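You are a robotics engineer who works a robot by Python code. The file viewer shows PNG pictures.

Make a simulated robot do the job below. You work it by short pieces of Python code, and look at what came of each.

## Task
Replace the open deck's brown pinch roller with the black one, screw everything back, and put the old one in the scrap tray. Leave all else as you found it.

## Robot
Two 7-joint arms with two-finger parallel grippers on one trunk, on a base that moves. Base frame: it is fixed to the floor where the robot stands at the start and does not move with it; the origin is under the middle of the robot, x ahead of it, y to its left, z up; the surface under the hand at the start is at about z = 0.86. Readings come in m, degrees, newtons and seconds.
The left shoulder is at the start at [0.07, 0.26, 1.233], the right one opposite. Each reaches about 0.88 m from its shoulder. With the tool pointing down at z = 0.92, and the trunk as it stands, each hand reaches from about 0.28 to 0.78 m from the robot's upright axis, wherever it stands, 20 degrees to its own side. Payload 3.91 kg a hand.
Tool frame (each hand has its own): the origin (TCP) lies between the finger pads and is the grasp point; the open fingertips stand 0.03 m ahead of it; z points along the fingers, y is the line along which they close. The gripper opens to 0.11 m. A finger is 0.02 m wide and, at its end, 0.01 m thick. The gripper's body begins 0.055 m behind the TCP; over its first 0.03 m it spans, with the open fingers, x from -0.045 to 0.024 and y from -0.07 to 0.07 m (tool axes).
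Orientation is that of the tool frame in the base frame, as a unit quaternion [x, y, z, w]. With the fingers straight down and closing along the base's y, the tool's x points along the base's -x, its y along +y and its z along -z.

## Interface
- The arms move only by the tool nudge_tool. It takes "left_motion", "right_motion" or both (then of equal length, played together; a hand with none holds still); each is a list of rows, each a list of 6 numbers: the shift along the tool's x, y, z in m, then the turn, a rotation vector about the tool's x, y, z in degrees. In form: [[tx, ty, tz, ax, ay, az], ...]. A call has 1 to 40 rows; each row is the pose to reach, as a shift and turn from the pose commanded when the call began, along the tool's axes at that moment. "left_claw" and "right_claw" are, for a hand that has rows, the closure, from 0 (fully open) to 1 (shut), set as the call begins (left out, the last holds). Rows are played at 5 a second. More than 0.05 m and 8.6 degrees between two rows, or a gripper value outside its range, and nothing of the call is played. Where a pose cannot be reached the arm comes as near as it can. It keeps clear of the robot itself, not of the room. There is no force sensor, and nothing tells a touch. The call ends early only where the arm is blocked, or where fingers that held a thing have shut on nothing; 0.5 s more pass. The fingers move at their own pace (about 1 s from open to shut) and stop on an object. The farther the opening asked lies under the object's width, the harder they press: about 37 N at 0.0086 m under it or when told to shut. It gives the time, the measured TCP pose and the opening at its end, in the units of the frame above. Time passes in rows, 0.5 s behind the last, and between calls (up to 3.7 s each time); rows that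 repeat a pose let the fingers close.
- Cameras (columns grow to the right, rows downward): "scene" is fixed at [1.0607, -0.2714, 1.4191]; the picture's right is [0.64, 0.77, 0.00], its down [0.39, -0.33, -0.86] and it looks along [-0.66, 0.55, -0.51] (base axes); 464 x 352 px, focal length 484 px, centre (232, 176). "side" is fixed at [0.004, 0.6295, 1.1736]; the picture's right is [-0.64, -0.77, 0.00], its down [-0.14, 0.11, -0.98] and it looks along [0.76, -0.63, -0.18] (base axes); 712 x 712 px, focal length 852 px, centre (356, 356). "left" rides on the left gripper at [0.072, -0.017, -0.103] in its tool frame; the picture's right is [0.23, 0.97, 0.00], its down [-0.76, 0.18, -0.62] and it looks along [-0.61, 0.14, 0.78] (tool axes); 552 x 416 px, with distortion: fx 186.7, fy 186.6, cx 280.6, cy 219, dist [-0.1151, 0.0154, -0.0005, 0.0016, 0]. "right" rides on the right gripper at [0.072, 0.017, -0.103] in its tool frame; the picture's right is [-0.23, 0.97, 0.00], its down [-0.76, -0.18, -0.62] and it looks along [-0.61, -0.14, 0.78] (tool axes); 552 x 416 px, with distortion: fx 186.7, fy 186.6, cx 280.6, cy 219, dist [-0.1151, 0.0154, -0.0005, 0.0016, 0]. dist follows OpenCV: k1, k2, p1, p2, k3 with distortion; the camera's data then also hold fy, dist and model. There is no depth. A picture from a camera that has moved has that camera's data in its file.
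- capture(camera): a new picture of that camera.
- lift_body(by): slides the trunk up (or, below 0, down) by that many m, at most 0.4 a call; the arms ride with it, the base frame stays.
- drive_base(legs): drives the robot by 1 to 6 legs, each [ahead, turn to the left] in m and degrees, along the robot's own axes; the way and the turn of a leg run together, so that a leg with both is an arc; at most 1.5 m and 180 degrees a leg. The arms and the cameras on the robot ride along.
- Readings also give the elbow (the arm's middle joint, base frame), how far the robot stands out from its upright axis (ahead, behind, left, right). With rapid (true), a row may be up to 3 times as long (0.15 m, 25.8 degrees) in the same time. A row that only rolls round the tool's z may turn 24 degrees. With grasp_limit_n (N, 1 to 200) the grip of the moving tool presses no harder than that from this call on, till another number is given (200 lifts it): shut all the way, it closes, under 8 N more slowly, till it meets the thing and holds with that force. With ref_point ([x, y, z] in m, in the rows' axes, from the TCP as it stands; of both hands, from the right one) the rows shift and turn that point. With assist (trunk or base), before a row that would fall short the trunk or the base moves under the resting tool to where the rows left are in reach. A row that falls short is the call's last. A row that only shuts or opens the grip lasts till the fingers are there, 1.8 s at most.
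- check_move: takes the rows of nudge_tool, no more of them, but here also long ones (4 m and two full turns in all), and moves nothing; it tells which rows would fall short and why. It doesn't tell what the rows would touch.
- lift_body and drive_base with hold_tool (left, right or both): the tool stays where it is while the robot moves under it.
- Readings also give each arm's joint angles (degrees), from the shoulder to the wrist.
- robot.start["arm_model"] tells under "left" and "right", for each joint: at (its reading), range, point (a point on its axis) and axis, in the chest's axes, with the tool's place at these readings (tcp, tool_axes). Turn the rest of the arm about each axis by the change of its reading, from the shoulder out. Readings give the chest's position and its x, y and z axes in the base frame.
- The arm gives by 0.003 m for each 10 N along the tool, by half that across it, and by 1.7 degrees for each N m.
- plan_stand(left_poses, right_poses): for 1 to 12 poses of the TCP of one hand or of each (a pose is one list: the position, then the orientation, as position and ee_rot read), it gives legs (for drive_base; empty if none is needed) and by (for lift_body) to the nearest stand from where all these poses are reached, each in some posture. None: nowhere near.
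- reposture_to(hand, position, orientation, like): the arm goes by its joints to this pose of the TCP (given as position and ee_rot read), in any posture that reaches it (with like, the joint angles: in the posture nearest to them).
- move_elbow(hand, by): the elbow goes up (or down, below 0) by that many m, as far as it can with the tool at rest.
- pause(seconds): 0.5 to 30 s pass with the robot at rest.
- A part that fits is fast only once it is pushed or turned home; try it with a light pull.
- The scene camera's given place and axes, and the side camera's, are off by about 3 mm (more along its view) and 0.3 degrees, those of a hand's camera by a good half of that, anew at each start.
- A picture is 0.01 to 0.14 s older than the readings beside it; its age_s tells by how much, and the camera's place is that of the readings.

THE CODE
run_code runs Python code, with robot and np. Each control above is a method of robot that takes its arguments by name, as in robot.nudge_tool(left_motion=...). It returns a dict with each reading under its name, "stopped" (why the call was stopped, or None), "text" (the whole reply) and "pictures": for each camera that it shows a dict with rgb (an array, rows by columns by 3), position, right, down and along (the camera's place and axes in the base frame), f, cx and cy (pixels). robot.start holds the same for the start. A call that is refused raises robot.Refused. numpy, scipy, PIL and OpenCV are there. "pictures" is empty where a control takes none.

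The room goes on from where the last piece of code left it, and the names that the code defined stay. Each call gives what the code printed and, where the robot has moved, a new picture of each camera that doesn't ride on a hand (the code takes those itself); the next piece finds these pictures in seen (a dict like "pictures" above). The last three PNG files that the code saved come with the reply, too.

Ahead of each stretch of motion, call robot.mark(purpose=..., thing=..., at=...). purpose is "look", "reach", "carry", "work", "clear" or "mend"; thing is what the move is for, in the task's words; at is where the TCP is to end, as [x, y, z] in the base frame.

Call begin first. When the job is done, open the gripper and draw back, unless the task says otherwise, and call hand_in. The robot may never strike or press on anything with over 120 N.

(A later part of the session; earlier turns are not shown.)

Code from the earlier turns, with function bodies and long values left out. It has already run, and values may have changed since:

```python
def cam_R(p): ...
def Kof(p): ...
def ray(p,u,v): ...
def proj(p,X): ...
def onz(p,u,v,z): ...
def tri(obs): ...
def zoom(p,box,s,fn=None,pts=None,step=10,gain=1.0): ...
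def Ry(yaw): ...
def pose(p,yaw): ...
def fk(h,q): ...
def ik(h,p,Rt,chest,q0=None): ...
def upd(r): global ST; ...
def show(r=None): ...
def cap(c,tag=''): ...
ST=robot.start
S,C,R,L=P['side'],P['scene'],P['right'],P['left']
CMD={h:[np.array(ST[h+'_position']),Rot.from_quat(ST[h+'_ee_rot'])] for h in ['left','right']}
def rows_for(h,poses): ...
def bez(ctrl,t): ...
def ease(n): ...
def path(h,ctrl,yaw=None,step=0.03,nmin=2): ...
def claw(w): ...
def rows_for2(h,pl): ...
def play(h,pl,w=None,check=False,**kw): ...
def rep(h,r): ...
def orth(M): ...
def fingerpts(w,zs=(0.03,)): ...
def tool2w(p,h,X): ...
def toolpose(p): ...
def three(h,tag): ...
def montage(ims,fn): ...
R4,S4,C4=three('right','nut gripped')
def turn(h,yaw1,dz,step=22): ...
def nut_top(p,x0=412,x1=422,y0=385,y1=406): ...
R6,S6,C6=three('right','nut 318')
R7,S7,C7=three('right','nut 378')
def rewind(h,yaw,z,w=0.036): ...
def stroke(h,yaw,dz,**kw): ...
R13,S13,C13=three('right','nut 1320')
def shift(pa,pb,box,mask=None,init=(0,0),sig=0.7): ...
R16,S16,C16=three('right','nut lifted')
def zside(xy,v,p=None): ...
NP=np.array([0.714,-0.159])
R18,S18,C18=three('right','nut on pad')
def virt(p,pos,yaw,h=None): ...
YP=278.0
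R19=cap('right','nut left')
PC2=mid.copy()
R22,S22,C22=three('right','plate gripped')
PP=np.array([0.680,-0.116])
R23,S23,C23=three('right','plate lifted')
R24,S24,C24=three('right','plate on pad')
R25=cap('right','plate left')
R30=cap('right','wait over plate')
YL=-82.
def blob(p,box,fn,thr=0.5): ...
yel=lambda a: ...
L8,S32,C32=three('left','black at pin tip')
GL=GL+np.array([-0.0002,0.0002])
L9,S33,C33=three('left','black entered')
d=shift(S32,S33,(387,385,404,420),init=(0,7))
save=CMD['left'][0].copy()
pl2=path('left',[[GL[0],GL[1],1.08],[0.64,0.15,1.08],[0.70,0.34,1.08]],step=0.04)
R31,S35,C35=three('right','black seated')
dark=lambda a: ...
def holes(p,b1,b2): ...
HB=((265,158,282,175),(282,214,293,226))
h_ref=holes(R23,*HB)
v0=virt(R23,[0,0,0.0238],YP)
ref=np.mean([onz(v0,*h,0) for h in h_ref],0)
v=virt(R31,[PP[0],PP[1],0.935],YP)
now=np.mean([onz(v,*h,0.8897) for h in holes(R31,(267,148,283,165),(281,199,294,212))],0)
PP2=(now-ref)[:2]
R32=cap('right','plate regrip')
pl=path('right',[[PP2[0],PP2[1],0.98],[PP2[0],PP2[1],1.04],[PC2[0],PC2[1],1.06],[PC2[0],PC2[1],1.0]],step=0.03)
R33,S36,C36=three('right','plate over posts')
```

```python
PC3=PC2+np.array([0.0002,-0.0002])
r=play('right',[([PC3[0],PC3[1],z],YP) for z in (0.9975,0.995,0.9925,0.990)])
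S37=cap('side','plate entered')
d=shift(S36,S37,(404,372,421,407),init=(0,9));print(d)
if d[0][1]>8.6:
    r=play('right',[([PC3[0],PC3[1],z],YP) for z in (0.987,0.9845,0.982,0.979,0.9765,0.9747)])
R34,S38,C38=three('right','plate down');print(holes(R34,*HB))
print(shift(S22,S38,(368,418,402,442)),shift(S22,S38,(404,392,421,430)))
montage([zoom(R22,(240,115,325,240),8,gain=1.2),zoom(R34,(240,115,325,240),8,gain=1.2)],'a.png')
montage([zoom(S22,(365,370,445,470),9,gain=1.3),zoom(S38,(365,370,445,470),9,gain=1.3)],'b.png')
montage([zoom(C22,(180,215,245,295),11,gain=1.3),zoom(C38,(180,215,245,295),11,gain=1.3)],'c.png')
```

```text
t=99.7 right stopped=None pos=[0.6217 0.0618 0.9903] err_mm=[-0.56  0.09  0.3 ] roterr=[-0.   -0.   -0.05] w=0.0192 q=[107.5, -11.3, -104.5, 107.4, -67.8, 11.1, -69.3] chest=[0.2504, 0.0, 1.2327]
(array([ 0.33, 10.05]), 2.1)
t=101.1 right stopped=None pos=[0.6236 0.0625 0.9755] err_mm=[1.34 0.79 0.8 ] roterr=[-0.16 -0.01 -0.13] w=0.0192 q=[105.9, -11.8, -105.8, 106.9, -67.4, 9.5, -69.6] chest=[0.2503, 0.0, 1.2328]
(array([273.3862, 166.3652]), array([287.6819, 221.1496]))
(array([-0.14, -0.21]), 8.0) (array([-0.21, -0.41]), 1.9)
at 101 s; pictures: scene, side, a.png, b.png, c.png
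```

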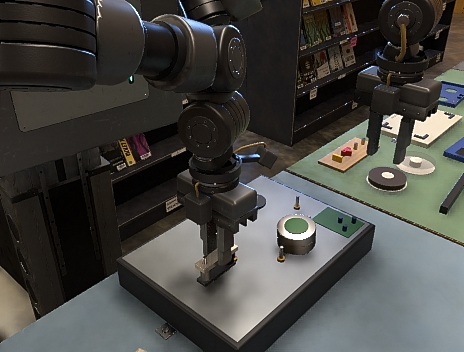

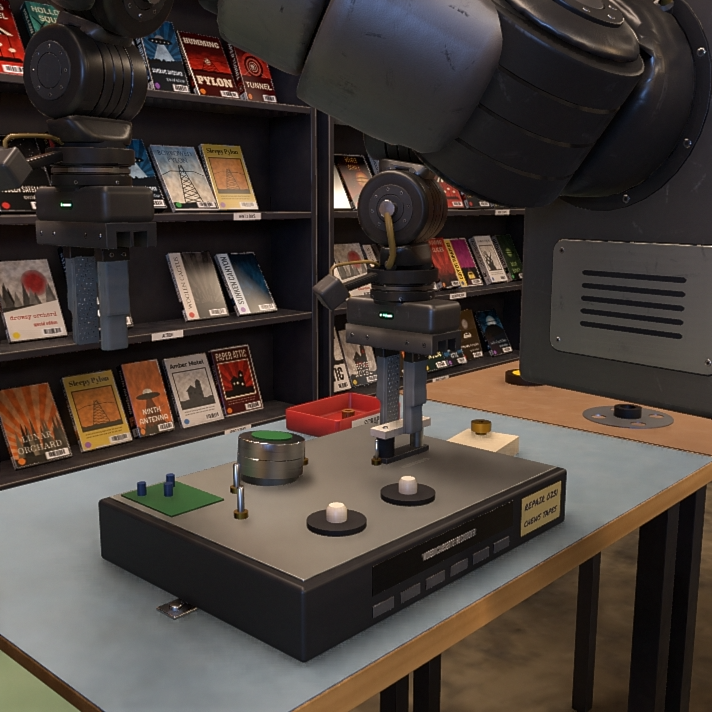

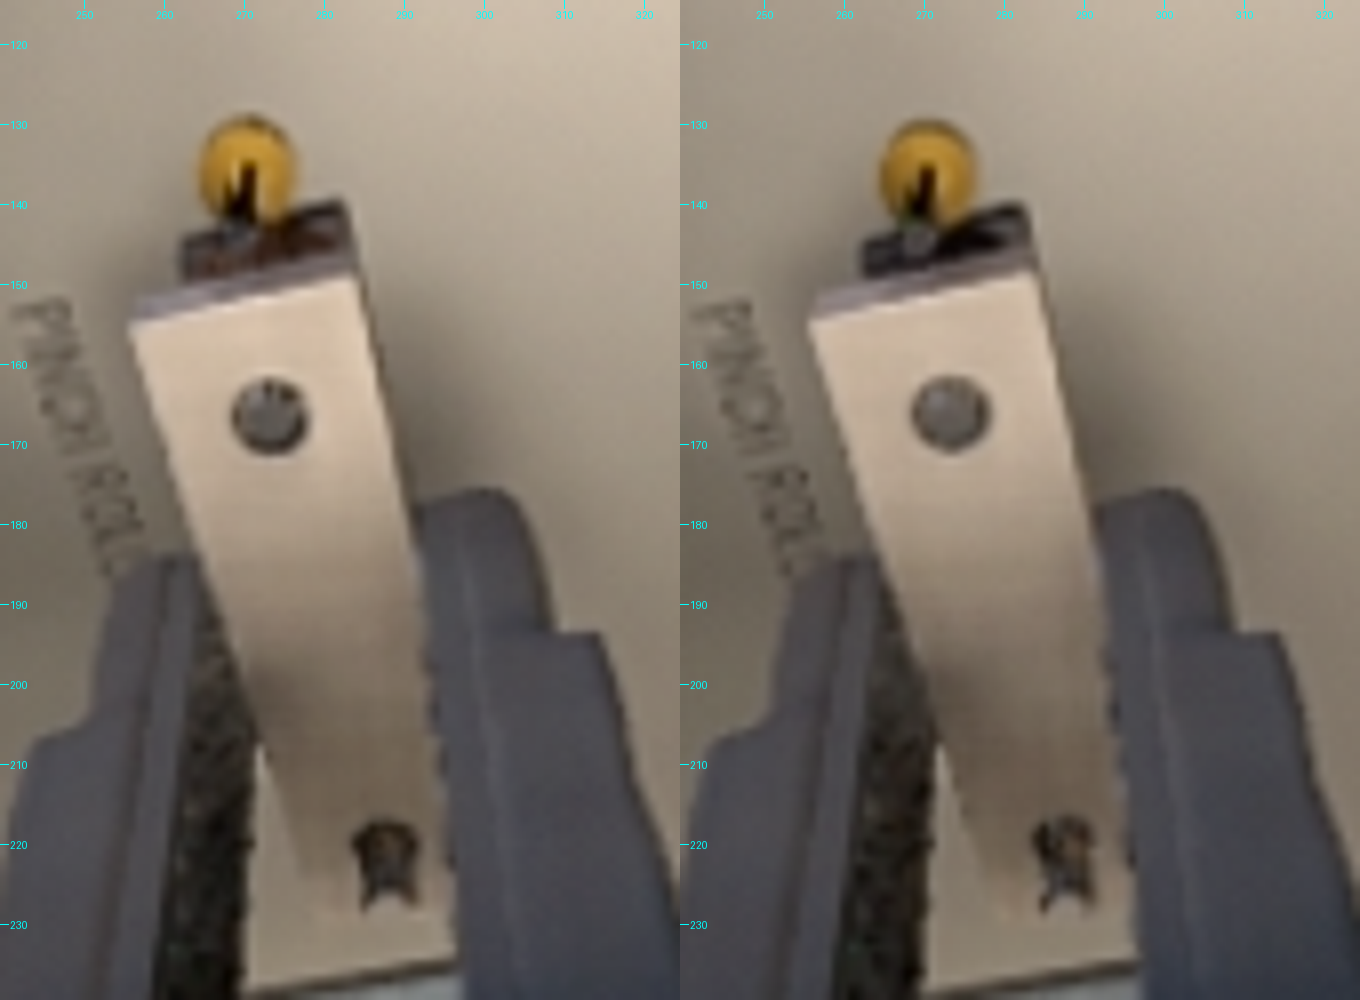

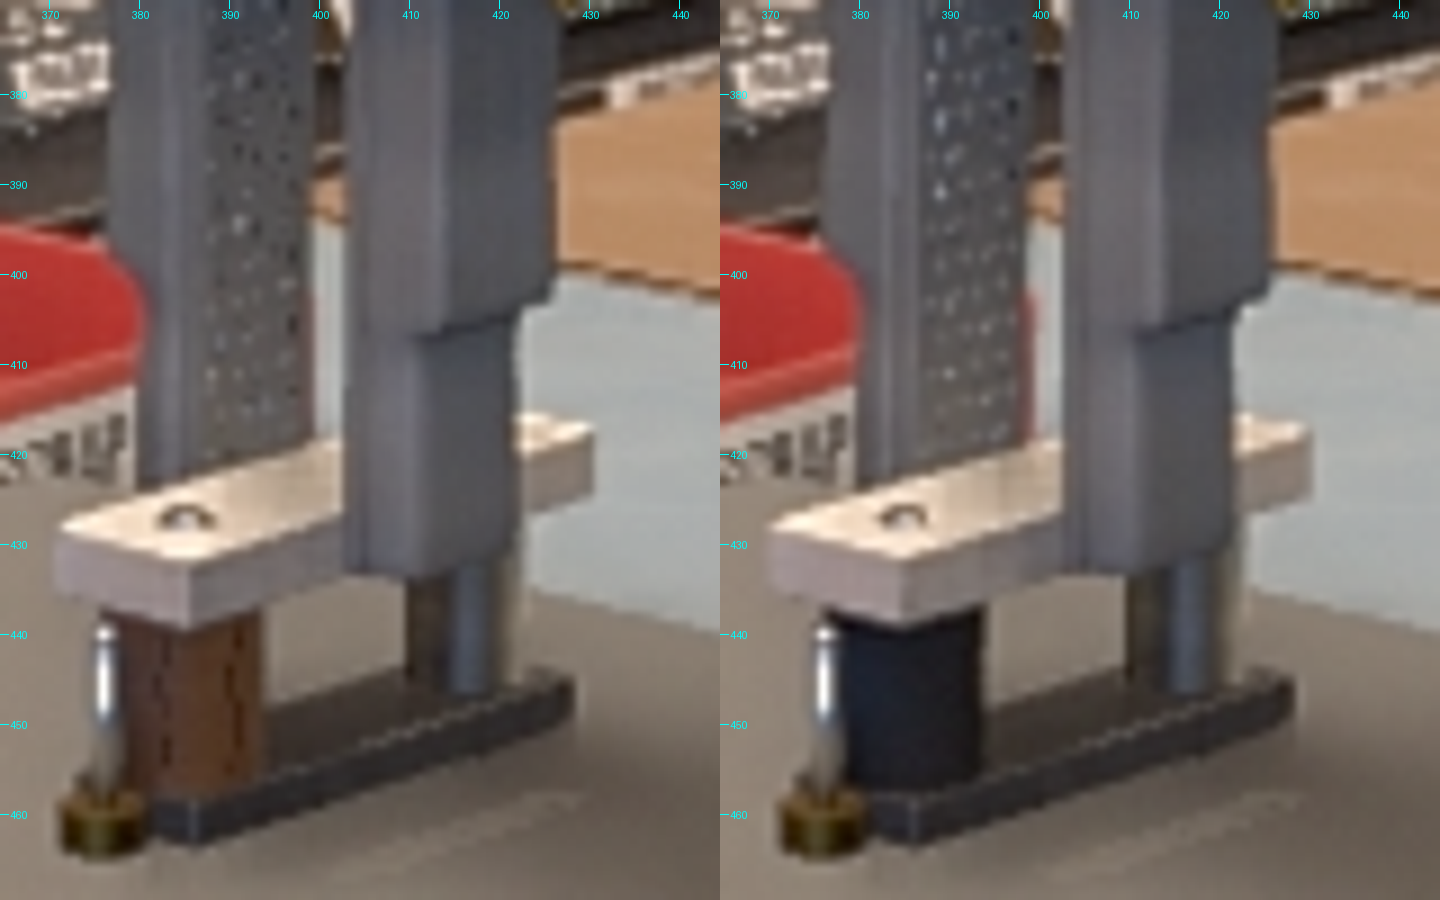

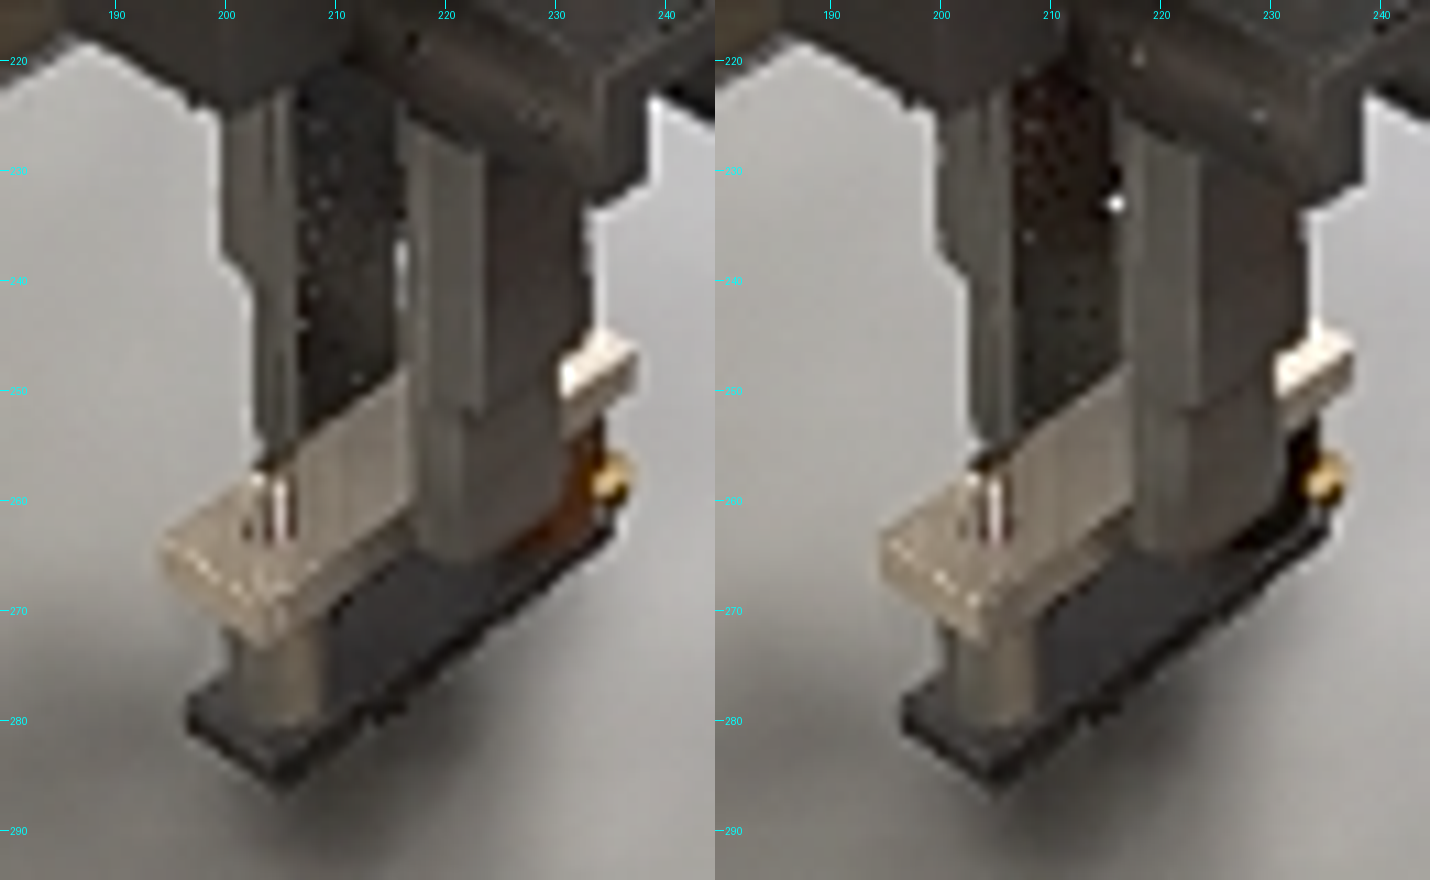

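```python
robot.mark(purpose='clear',thing='retaining plate',at=[PC3[0],PC3[1],0.999])
r=play('right',[(CMD['right'][0].copy(),YP),([PC3[0],PC3[1],0.984],YP),([PC3[0],PC3[1],0.999],YP)],w=0.038)
robot.mark(purpose='reach',thing='thumb nut',at=[NP[0],NP[1],0.9155])
pl=path('right',[[PC3[0],PC3[1]-0.005,1.05],[NP[0],NP[1],1.04],[NP[0],NP[1],0.99],[NP[0],NP[1],0.94]],yaw=318,step=0.035)
print(np.array([np.r_[p,y] for p,y in pl]))
r=play('right',pl)
R35,S39,C39=three('right','over nut on pad')
montage([zoom(R19,(245,145,325,230),9,gain=1.5),zoom(R35,(245,145,325,230),9,gain=1.5)],'a.png')
montage([zoom(S39,(365,390,445,470),10,gain=1.3),zoom(C39,(185,230,245,295),11,gain=1.3)],'b.png')
print(blob(R19,(274,178,287,190),dark),blob(R35,(274,178,287,190),dark),shift(R19,R35,(263,160,298,198)))
print(blob(R18,(274,192,288,205),dark),blob(R7,(274,192,288,205),dark),blob(R13,(274,192,288,205),dark))
```

```text
t=102.3 right stopped=None pos=[0.6219 0.0607 0.9994] err_mm=[-0.36 -1.01  0.4 ] roterr=[-0.08 -0.09 -0.13] w=0.0377 q=[108.4, -11.0, -103.5, 107.8, -68.4, 12.0, -69.0] chest=[0.25, -0.0001, 1.2327]
[[  0.6231   0.0589   1.0067 279.1111]
 [  0.6278   0.0469   1.0168 281.3333]
 [  0.6366   0.0251   1.0247 284.6667]
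 [  0.6492  -0.0052   1.0291 289.1111]
 [  0.662   -0.0358   1.0295 293.5556]
 [  0.6748  -0.0662   1.0265 298.    ]
 [  0.6874  -0.0961   1.0198 302.4444]
 [  0.6994  -0.1246   1.0079 306.8889]
 [  0.7094  -0.1482   0.9873 311.3333]
 [  0.7133  -0.1575   0.9648 314.6667]
 [  0.714   -0.1589   0.9483 316.8889]
 [  0.714   -0.159    0.94   318.    ]]
t=105.4 right stopped=None pos=[ 0.7152 -0.1577  0.9395] err_mm=[ 1.2  1.3 -0.5] roterr=[-0.19 -0.17 -0.09] w=0.0377 q=[104.7, 20.2, -119.1, 114.0, -63.0, 3.3, -137.0] chest=[0.2503, 0.0, 1.2331]
(array([280.3888, 184.057 ]), 6.62576961517334, 7.652710914611816) (array([279.648 , 183.3959]), 6.628805160522461, 7.852847099304199) (array([-0.67, -0.63]), 2.6)
(array([282.3569, 196.8094]), 8.782395362854004, 13.268744468688965) (array([282.6295, 196.6177]), 8.49194049835205, 13.229514122009277) (array([282.7604, 196.8246]), 8.816680908203125, 13.288912773132324)
at 105 s; pictures: scene, side, a.png, b.png
```

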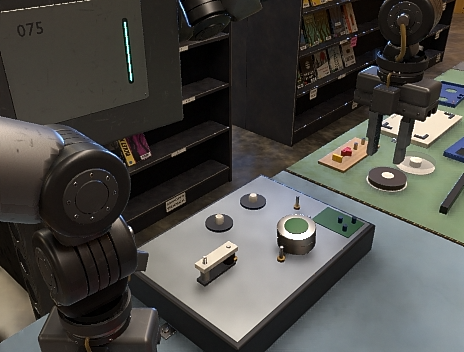

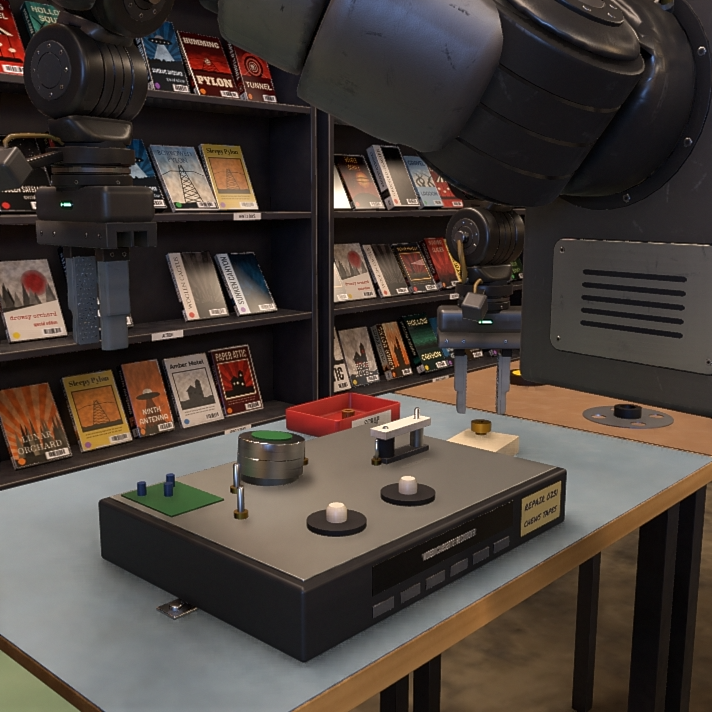

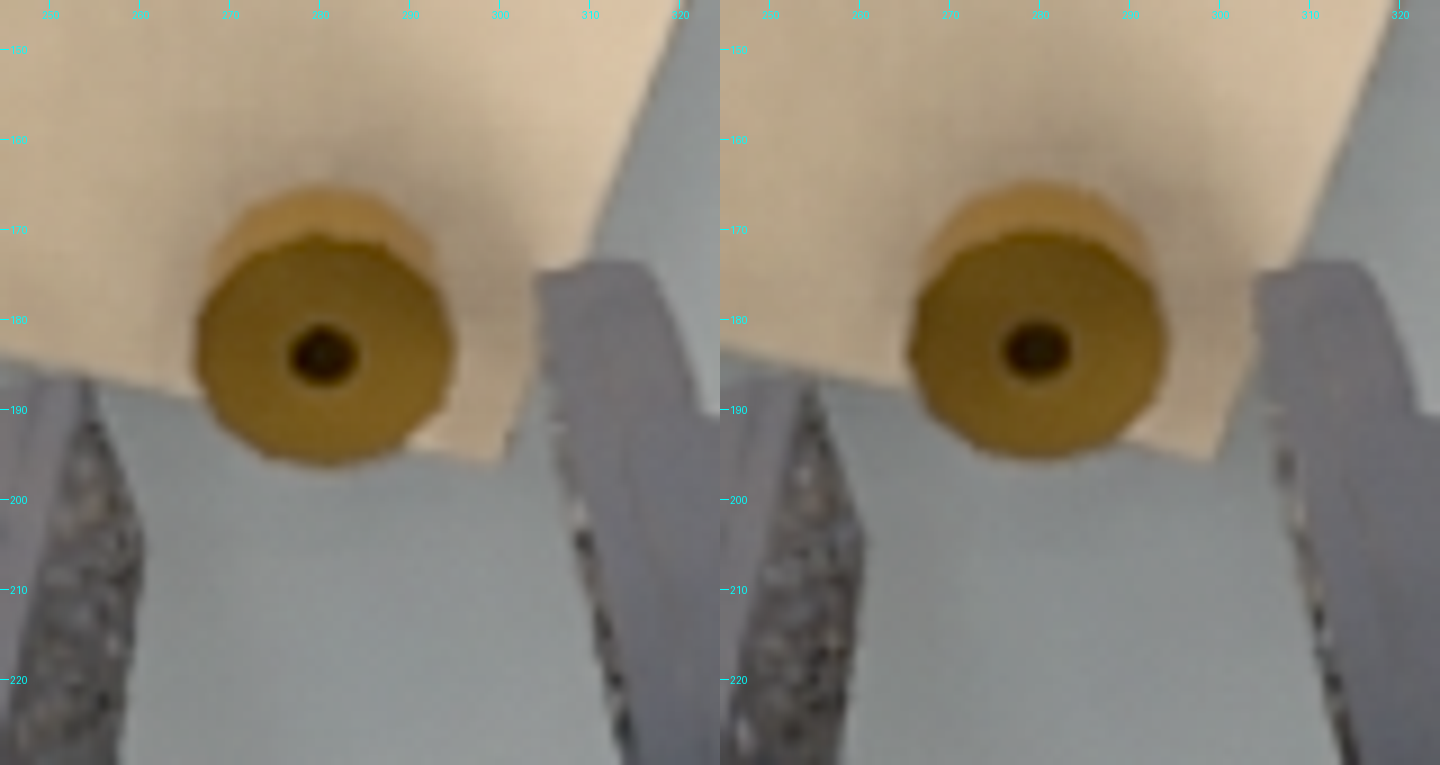

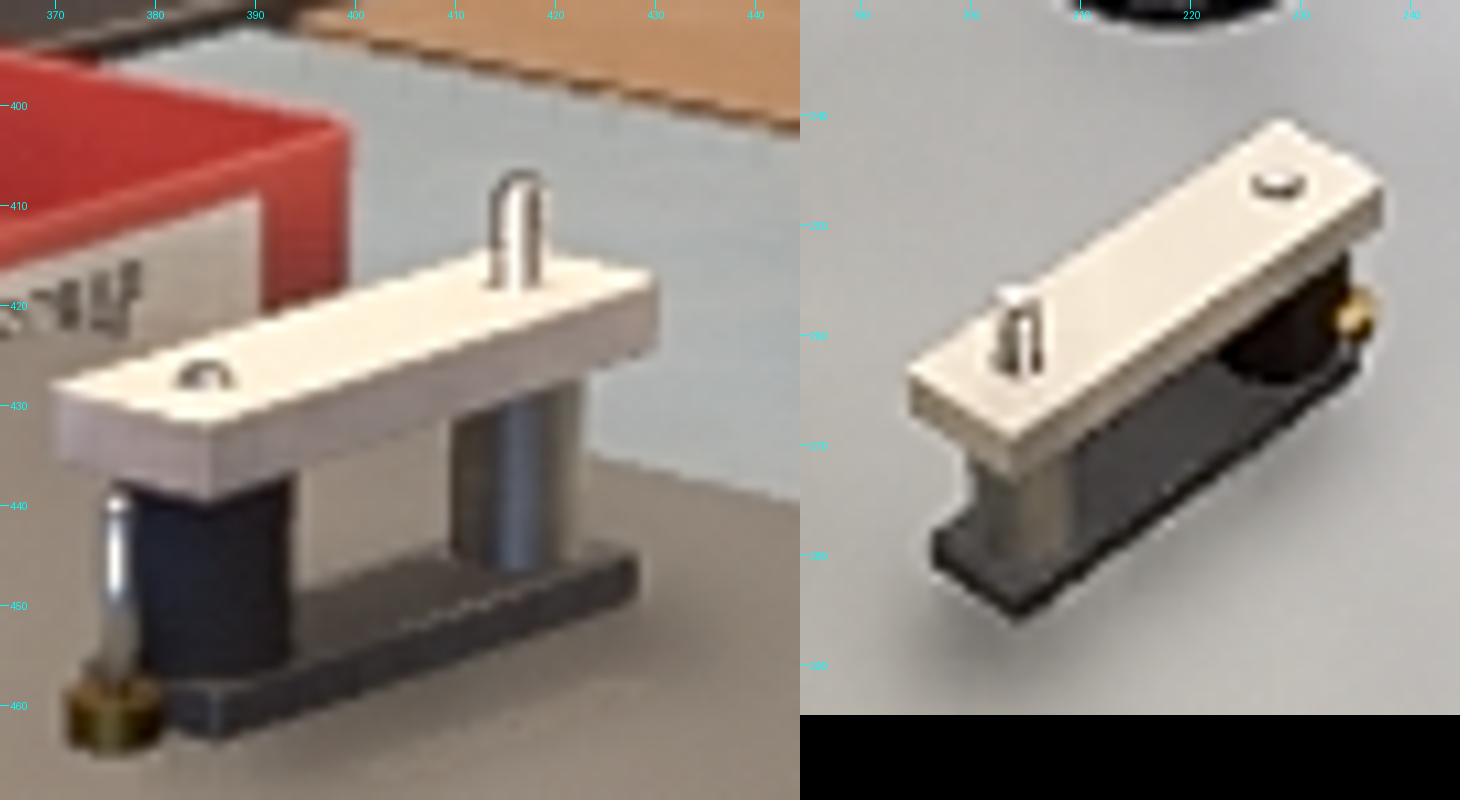

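```python
v=virt(R35,[NP[0],NP[1],0.94],318)
NP2=onz(v,279.65,183.4,0.898)[:2];print(NP2)
assert np.linalg.norm(NP2-NP)<0.003
r=play('right',path('right',[[NP2[0],NP2[1],0.93],[NP2[0],NP2[1],0.9158]],step=0.01),w=0.033)
r=play('right',[([NP2[0],NP2[1],0.9158],318)],w=0,grasp_limit_n=30)
R36=cap('right','nut regrip');print(shift(R18,R36,(267,175,296,214)))
assert ST['right_gripper_width']>0.02
NA=np.array([0.6263,0.0371])
robot.mark(purpose='carry',thing='thumb nut',at=[NA[0],NA[1],0.990])
pl=path('right',[[NP2[0],NP2[1],0.98],[NP2[0],NP2[1],1.04],[NA[0],NA[1],1.06],[NA[0],NA[1],1.004]],step=0.03)
r=play('right',pl)
R37,S40,C40=three('right','nut over stud')
montage([zoom(R16,(250,95,335,225),8,gain=1.2),zoom(R37,(250,95,335,225),8,gain=1.2)],'a.png')
montage([zoom(S16,(365,370,445,470),9,gain=1.3),zoom(S40,(365,370,445,470),9,gain=1.3)],'b.png')
montage([zoom(C16,(180,215,245,295),11,gain=1.3),zoom(C40,(180,215,245,295),11,gain=1.3)],'c.png')
print('side',shift(S16,S40,(404,382,430,404)),'scene',shift(C16,C40,(194,237,213,256)),'hand pin',shift(R16,R37,(302,96,322,134)),'hand nut',shift(R16,R37,(267,178,296,214)))
```

```text
[ 0.7128 -0.1594]
t=106.6 right stopped=None pos=[ 0.7124 -0.1592  0.9141] err_mm=[-0.43  0.2  -1.7 ] roterr=[-0.19 -0.17 -0.09] w=0.0334 q=[101.6, 19.7, -120.2, 112.7, -61.9, 0.4, -137.9] chest=[0.2504, -0.0001, 1.2331]
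t=107.6 right stopped=None pos=[ 0.7125 -0.1589  0.9139] err_mm=[-0.33  0.5  -1.9 ] roterr=[-0.19 -0.17 -0.09] w=0.0236 q=[101.6, 19.7, -120.2, 112.7, -62.0, 0.4, -137.9] chest=[0.2503, -0.0001, 1.2331]
(array([0.1 , 1.49]), 4.6)
t=110.6 right stopped=None pos=[0.6278 0.038  1.0032] err_mm=[ 1.5  0.9 -0.8] roterr=[-0.3  -0.13 -0.09] w=0.0235 q=[111.2, -8.0, -106.0, 111.5, -65.0, 12.9, -108.7] chest=[0.2493, 0.0001, 1.2334]
side (array([-0.91, -0.52]), 8.0) scene (array([0.86, 0.23]), 6.5) hand pin (array([-0.57,  0.97]), 6.2) hand nut (array([0.28, 1.49]), 6.2)
at 111 s; pictures: scene, side, a.png, b.png, c.png
```

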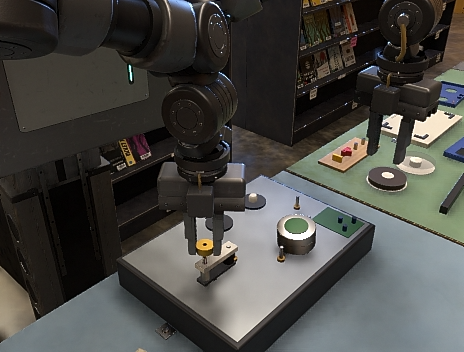

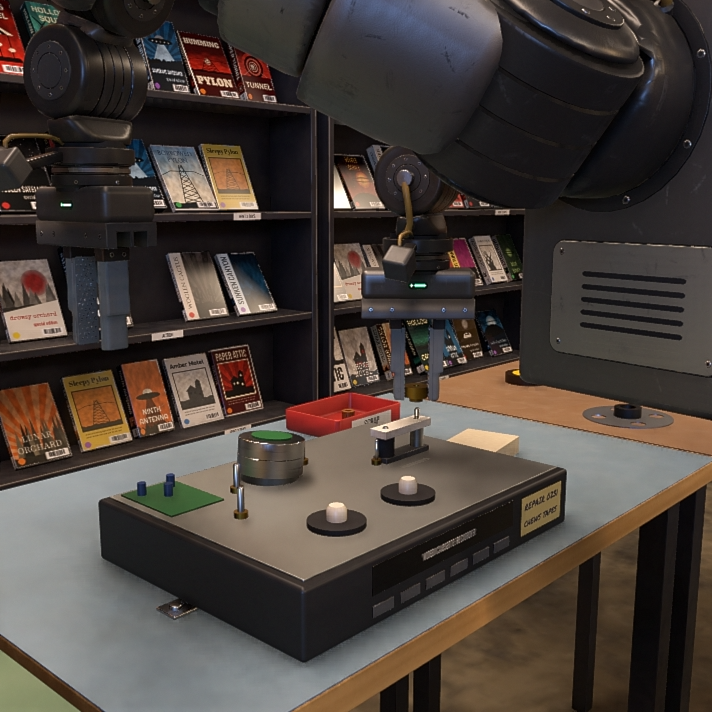

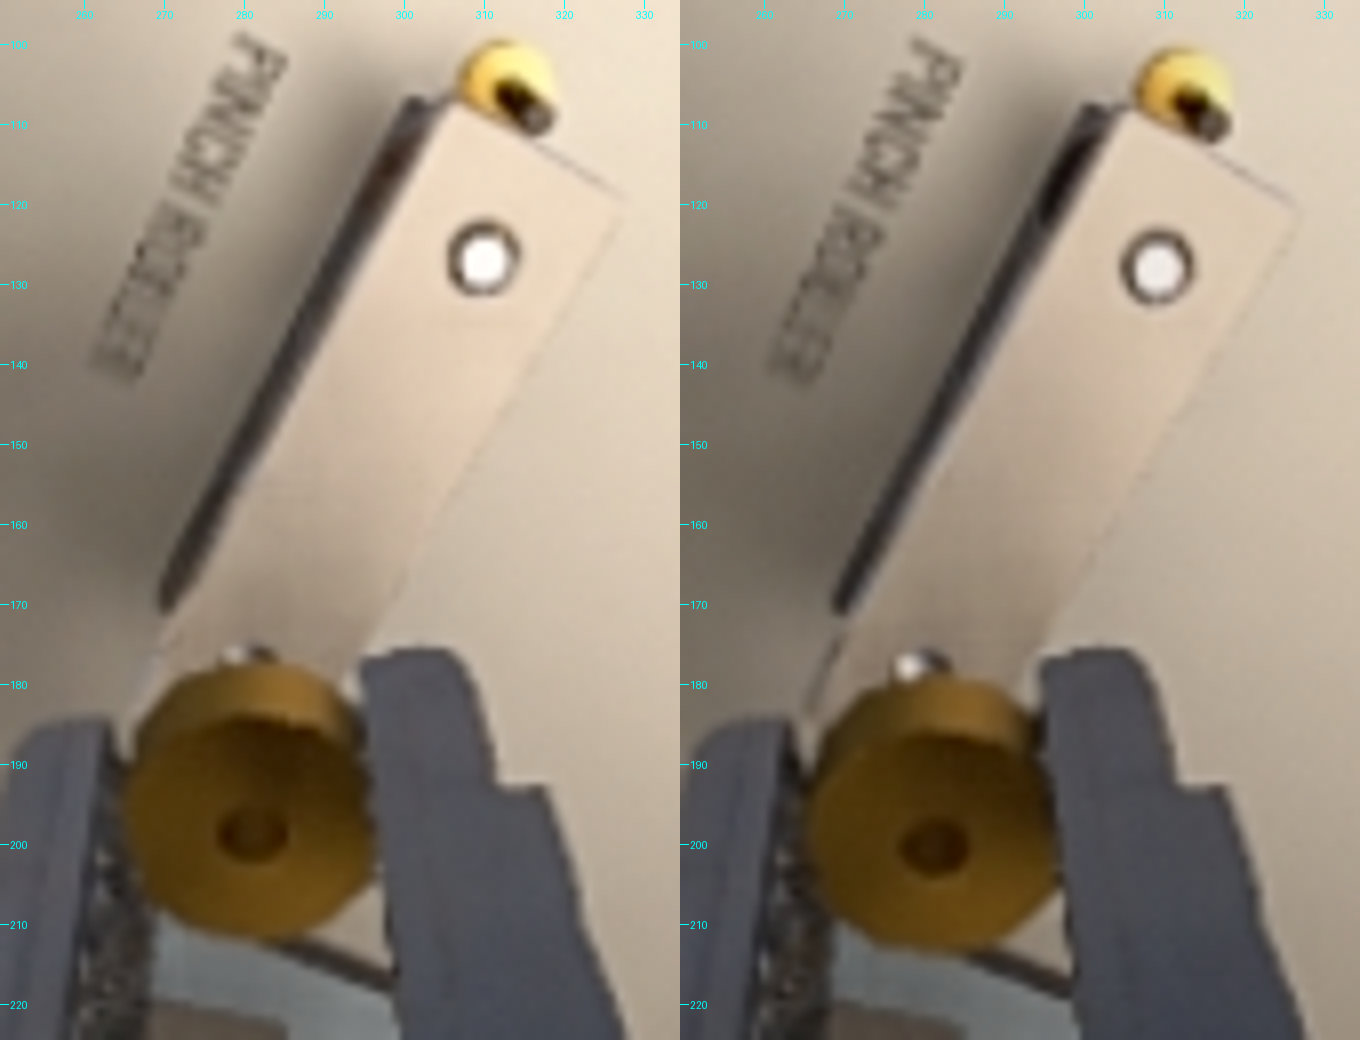

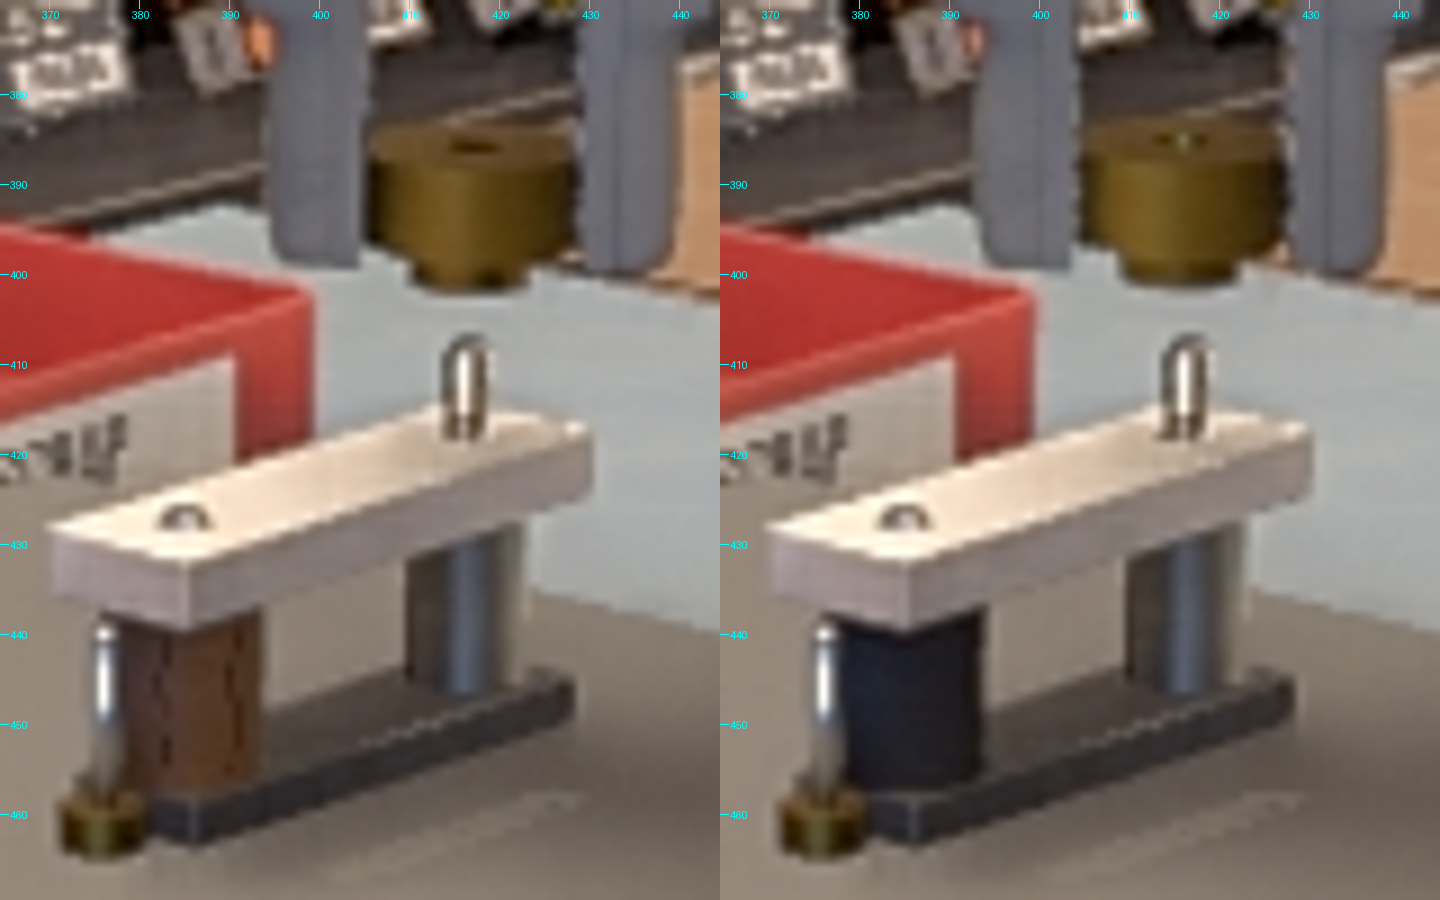

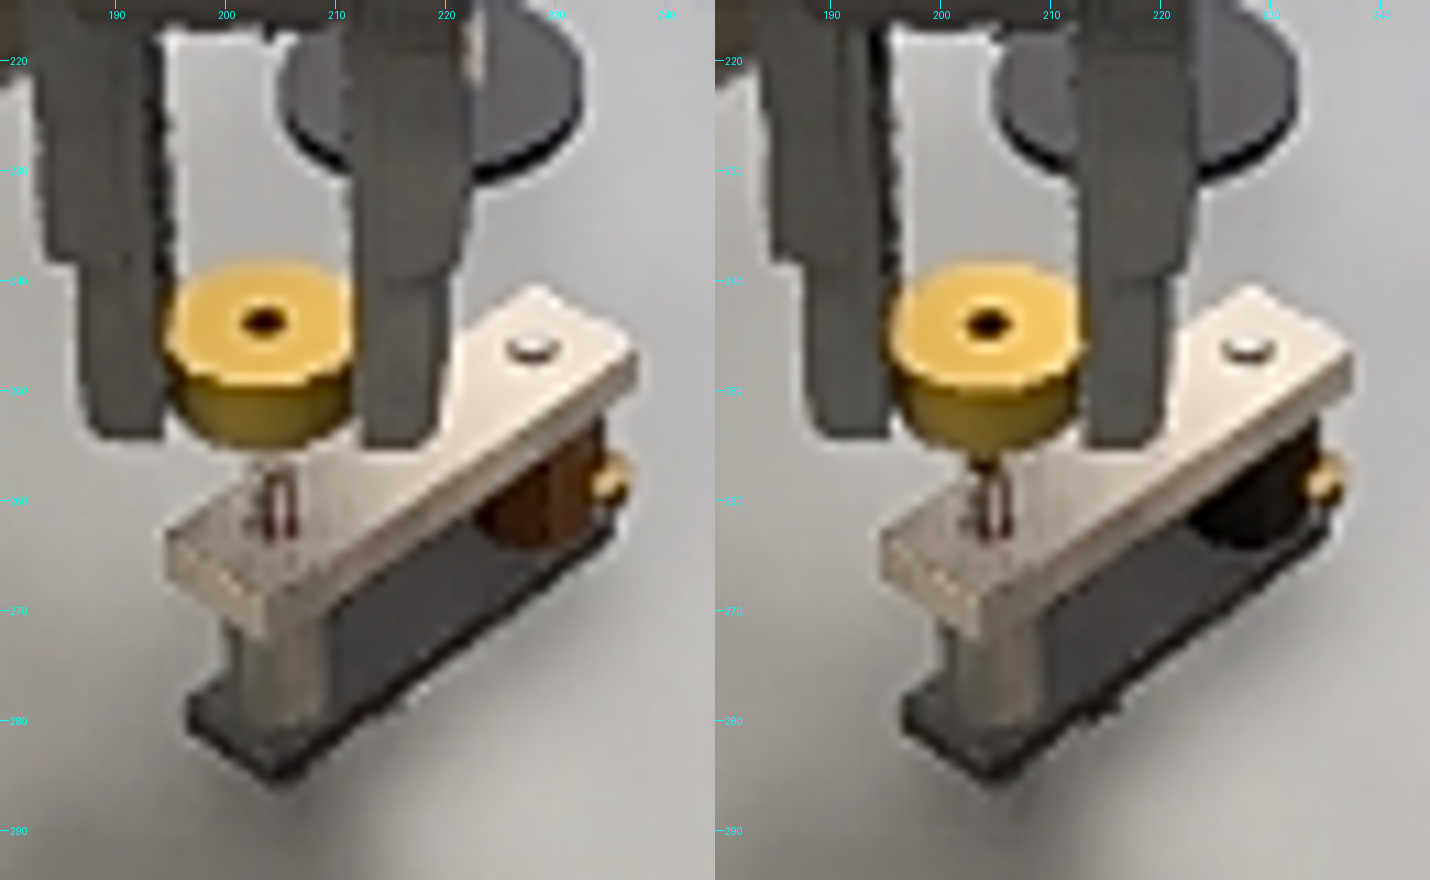

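```python
sA=shift(S6,S16,(408,398,426,418),init=(0,-16));cA=shift(C6,C16,(197,246,211,262),init=(0,-9.5))
sB=shift(S16,S40,(408,382,426,403));cB=shift(C16,C40,(197,237,210,253))
print(sA,cA,sB,cB)
s0=np.array([416.6,401.9]);c0=np.array([203.9,253.2])
X0=tri([(S,*s0),(C,*c0)])[0];X1=tri([(S,*(s0+sA[0])),(C,*(c0+cA[0]))])[0];X2=tri([(S,*(s0+sA[0]+sB[0])),(C,*(c0+cA[0]+cB[0]))])[0]
print('ref',(X1-X0)*1000,'now',(X2-X0)*1000)
print('manual',(tri([(S,415.9,385.0),(C,204.3,243.9)])[0]-X0)*1000)
print('fingers',shift(S16,S40,(372,275,468,320)),shift(C16,C40,(160,165,240,215)))
for p,zt,pin,nut,zn in [(R6,0.9873,(313.6,132.3),(281,198.3),0.9692),(R16,1.004,(310,127),(281.1,198.8),0.9863),(R37,1.0038,(309.3,128),(281.4,200.3),0.9867)]:
    v=virt(p,[NA[0],NA[1],zt],318)
    a=onz(v,*pin,0.953);b=onz(v,*nut,zn);print('pin',a,'nut',b,'nut-pin',(b-a)*1000,'ecc tool',Ry(318).inv().apply(b-[NA[0],NA[1],zt])*1000)
```

```text
(array([  0.87, -16.35]), 20.4) (array([-0.42, -9.63]), 6.9) (array([-0.99, -0.58]), 6.5) (array([0.78, 0.21]), 5.9)
ref [-0.5593 -0.0201 17.1801] now [ 0.8325  0.1984 17.5676]
manual [ 1.2331  0.2828 17.5135]
fingers (array([-1.82,  0.12]), 4.2) (array([1.73, 0.08]), 4.9)
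pin [0.6194 0.0868 0.953 ] nut [0.6262 0.0372 0.9692] nut-pin [  6.7528 -49.602   16.2   ] ecc tool [ 0.2001 -0.0008 18.1   ]
pin [0.619  0.0867 0.953 ] nut [0.6263 0.0371 0.9863] nut-pin [  7.2917 -49.5864  33.3   ] ecc tool [-0.009   0.0283 17.7   ]
pin [0.619  0.0858 0.953 ] nut [0.6271 0.0364 0.9867] nut-pin [  8.0463 -49.3731  33.7   ] ecc tool [-1.006   0.0302 17.1   ]
at 111 s; pictures: none, as the robot has not moved
```

```python
NB=NA-np.array([0.0011,0.00025])
r=play('right',[([NB[0],NB[1],z],318) for z in (1.0015,0.9995,0.9975,0.9955,0.9935)])
S41=cap('side','nut entered')
d=shift(S40,S41,(408,384,425,398),init=(0.8,10));print(d)
if d[0][1]>9:
    r=play('right',[([NB[0],NB[1],z],318) for z in (0.991,0.9882)])
R38,S42,C42=three('right','nut on thread')
print('above S6',shift(S6,S42,(408,401,425,414),init=(0,-3)),'from S40',shift(S40,S42,(408,384,425,398),init=(0.8,14)),shift(R37,R38,(267,180,296,214)))
montage([zoom(R38,(250,95,335,225),7,gain=1.2),zoom(S42,(365,370,445,470),9,gain=1.3)],'a.png')
zoom(C42,(180,215,245,295),11,'b.png',gain=1.3)
```

```text
t=112.0 right stopped=None pos=[0.6255 0.037  0.9926] err_mm=[ 0.3   0.15 -0.9 ] roterr=[-0.3  -0.13 -0.09] w=0.0235 q=[110.0, -8.3, -106.9, 111.5, -64.7, 11.5, -108.6] chest=[0.2492, 0.0002, 1.2334]
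(array([ 0.92, 10.44]), 5.6)
t=112.5 right stopped=None pos=[0.6254 0.0381 0.9893] err_mm=[0.2  1.25 1.1 ] roterr=[-0.04 -0.11 -0.09] w=0.0235 q=[109.6, -8.4, -107.2, 111.5, -64.6, 10.9, -108.6] chest=[0.2489, 0.0001, 1.2334]
above S6 (array([ 0.58, -3.09]), 4.8) from S40 (array([ 1.47, 13.67]), 5.7) (array([-0.14, -0.27]), 7.5)
at 113 s; pictures: scene, side, a.png, b.png
```

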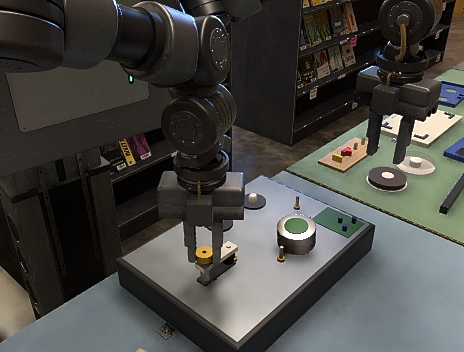

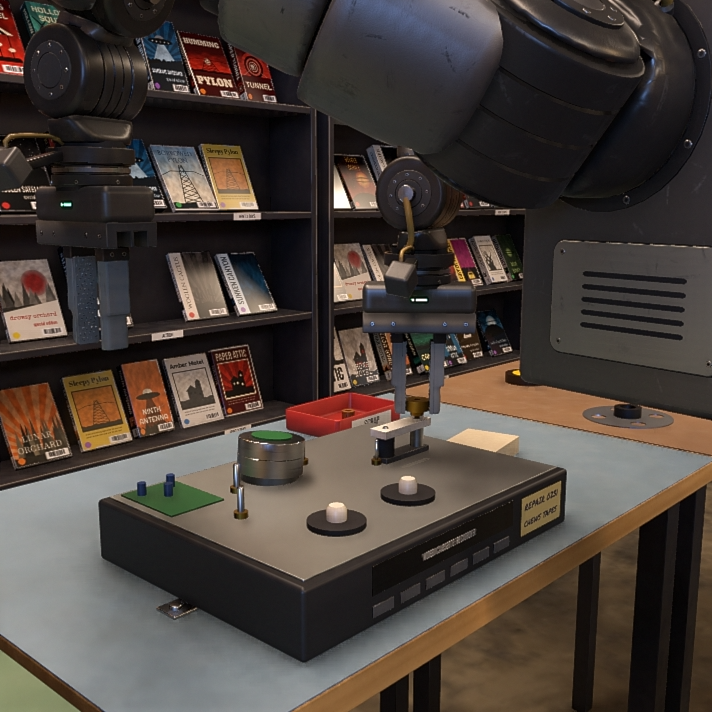

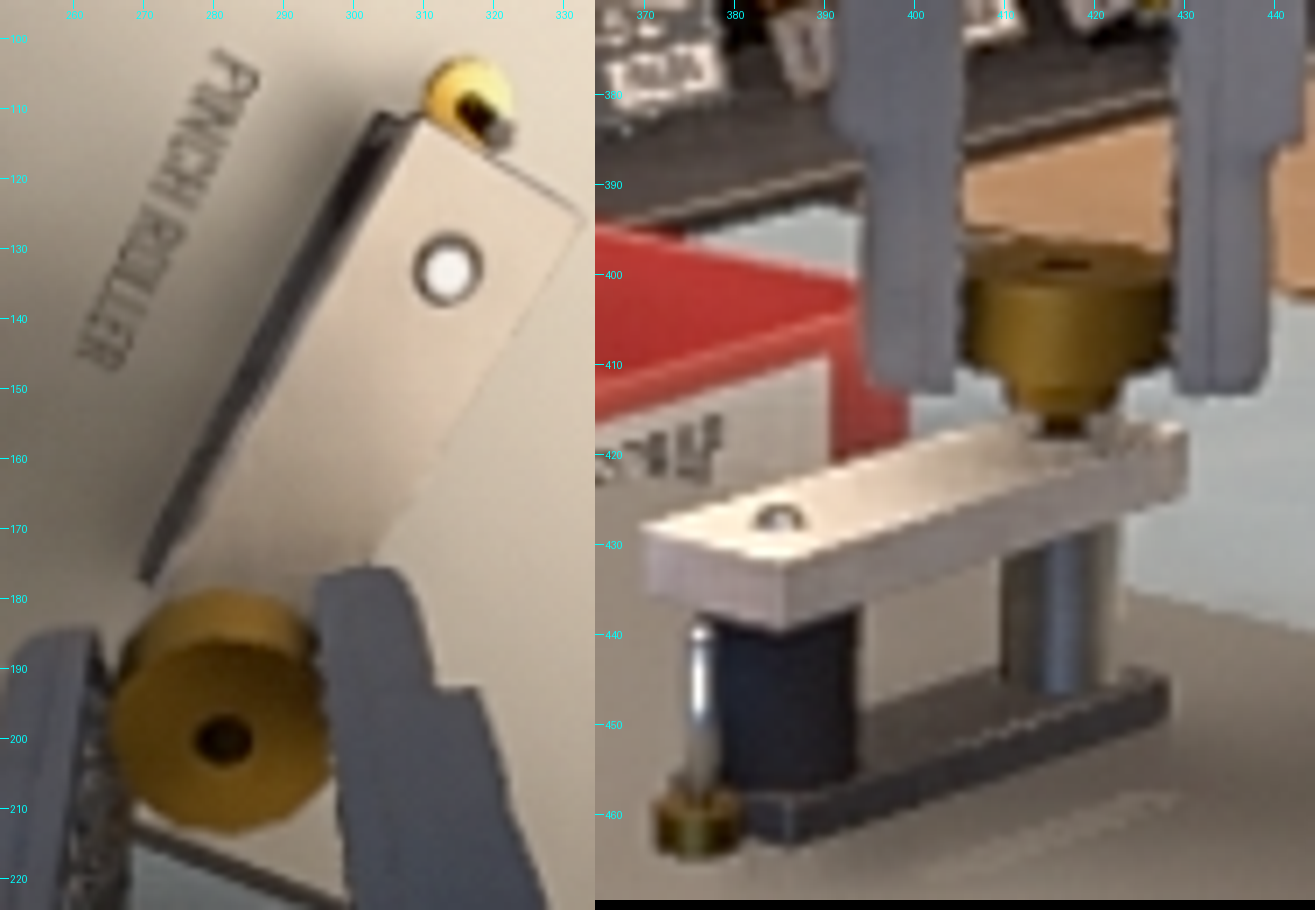

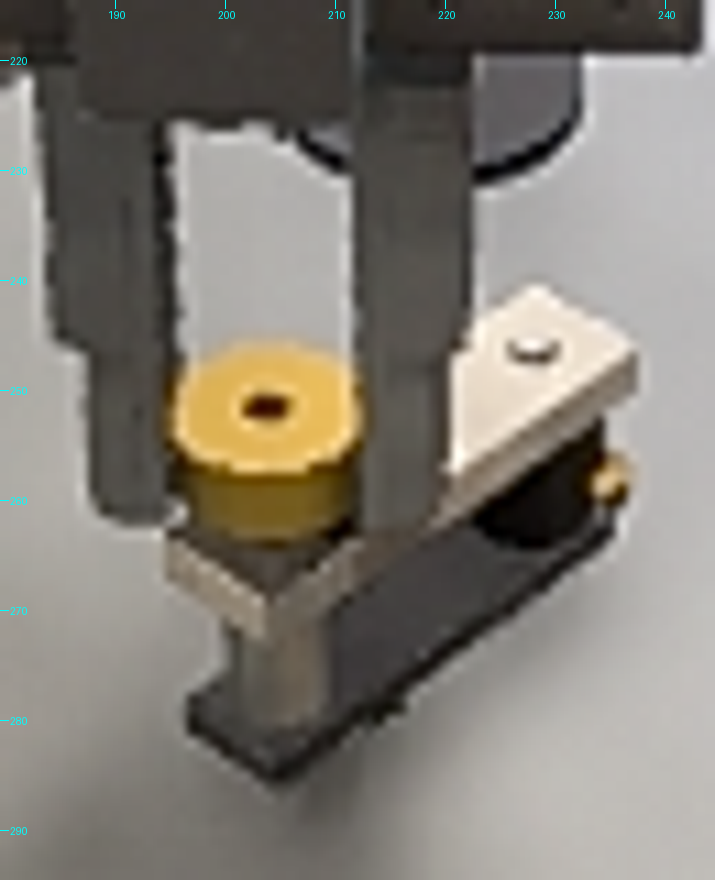

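```python
robot.mark(purpose='work',thing='thumb nut',at=[0.6259,0.0364,0.9865])
ecc=np.array([-0.0009,0,0])
AX=np.r_[NB,0]+Ry(318).apply(ecc);print(AX)
ys=np.linspace(318,48,15)[1:]
pl=[(AX-Ry(y).apply(ecc)+np.array([0,0,0.9882-0.0006*(318-y)/270]),float(y)) for y in ys]
try: r=play('right',pl)
except robot.Refused as e:
    print('refused',e); raise
SCR=270
R39,S43,C43=three('right','screw 270')
montage([zoom(R39,(245,155,325,230),9,gain=1.5),zoom(S43,(365,370,445,470),9,gain=1.3)],'a.png')
zoom(C43,(180,215,245,295),11,'b.png',gain=1.3)
print(shift(S4,S43,(385,295,450,335),init=(0,-3)),shift(S42,S43,(380,170,450,240)))
```

```text
[0.6259 0.0362 0.    ]
t=115.8 right stopped=None pos=[0.625  0.0364 0.989 ] err_mm=[-0.27  0.82  1.4 ] roterr=[-0.06 -0.15 -0.46] w=0.0235 q=[106.3, -7.4, -103.6, 111.4, -69.7, 9.3, 161.0] chest=[0.2488, -0.0001, 1.2333]
(array([ 0.45, -2.65]), 6.4) (array([1.09, 0.89]), 5.6)
at 116 s; pictures: scene, side, a.png, b.png
```

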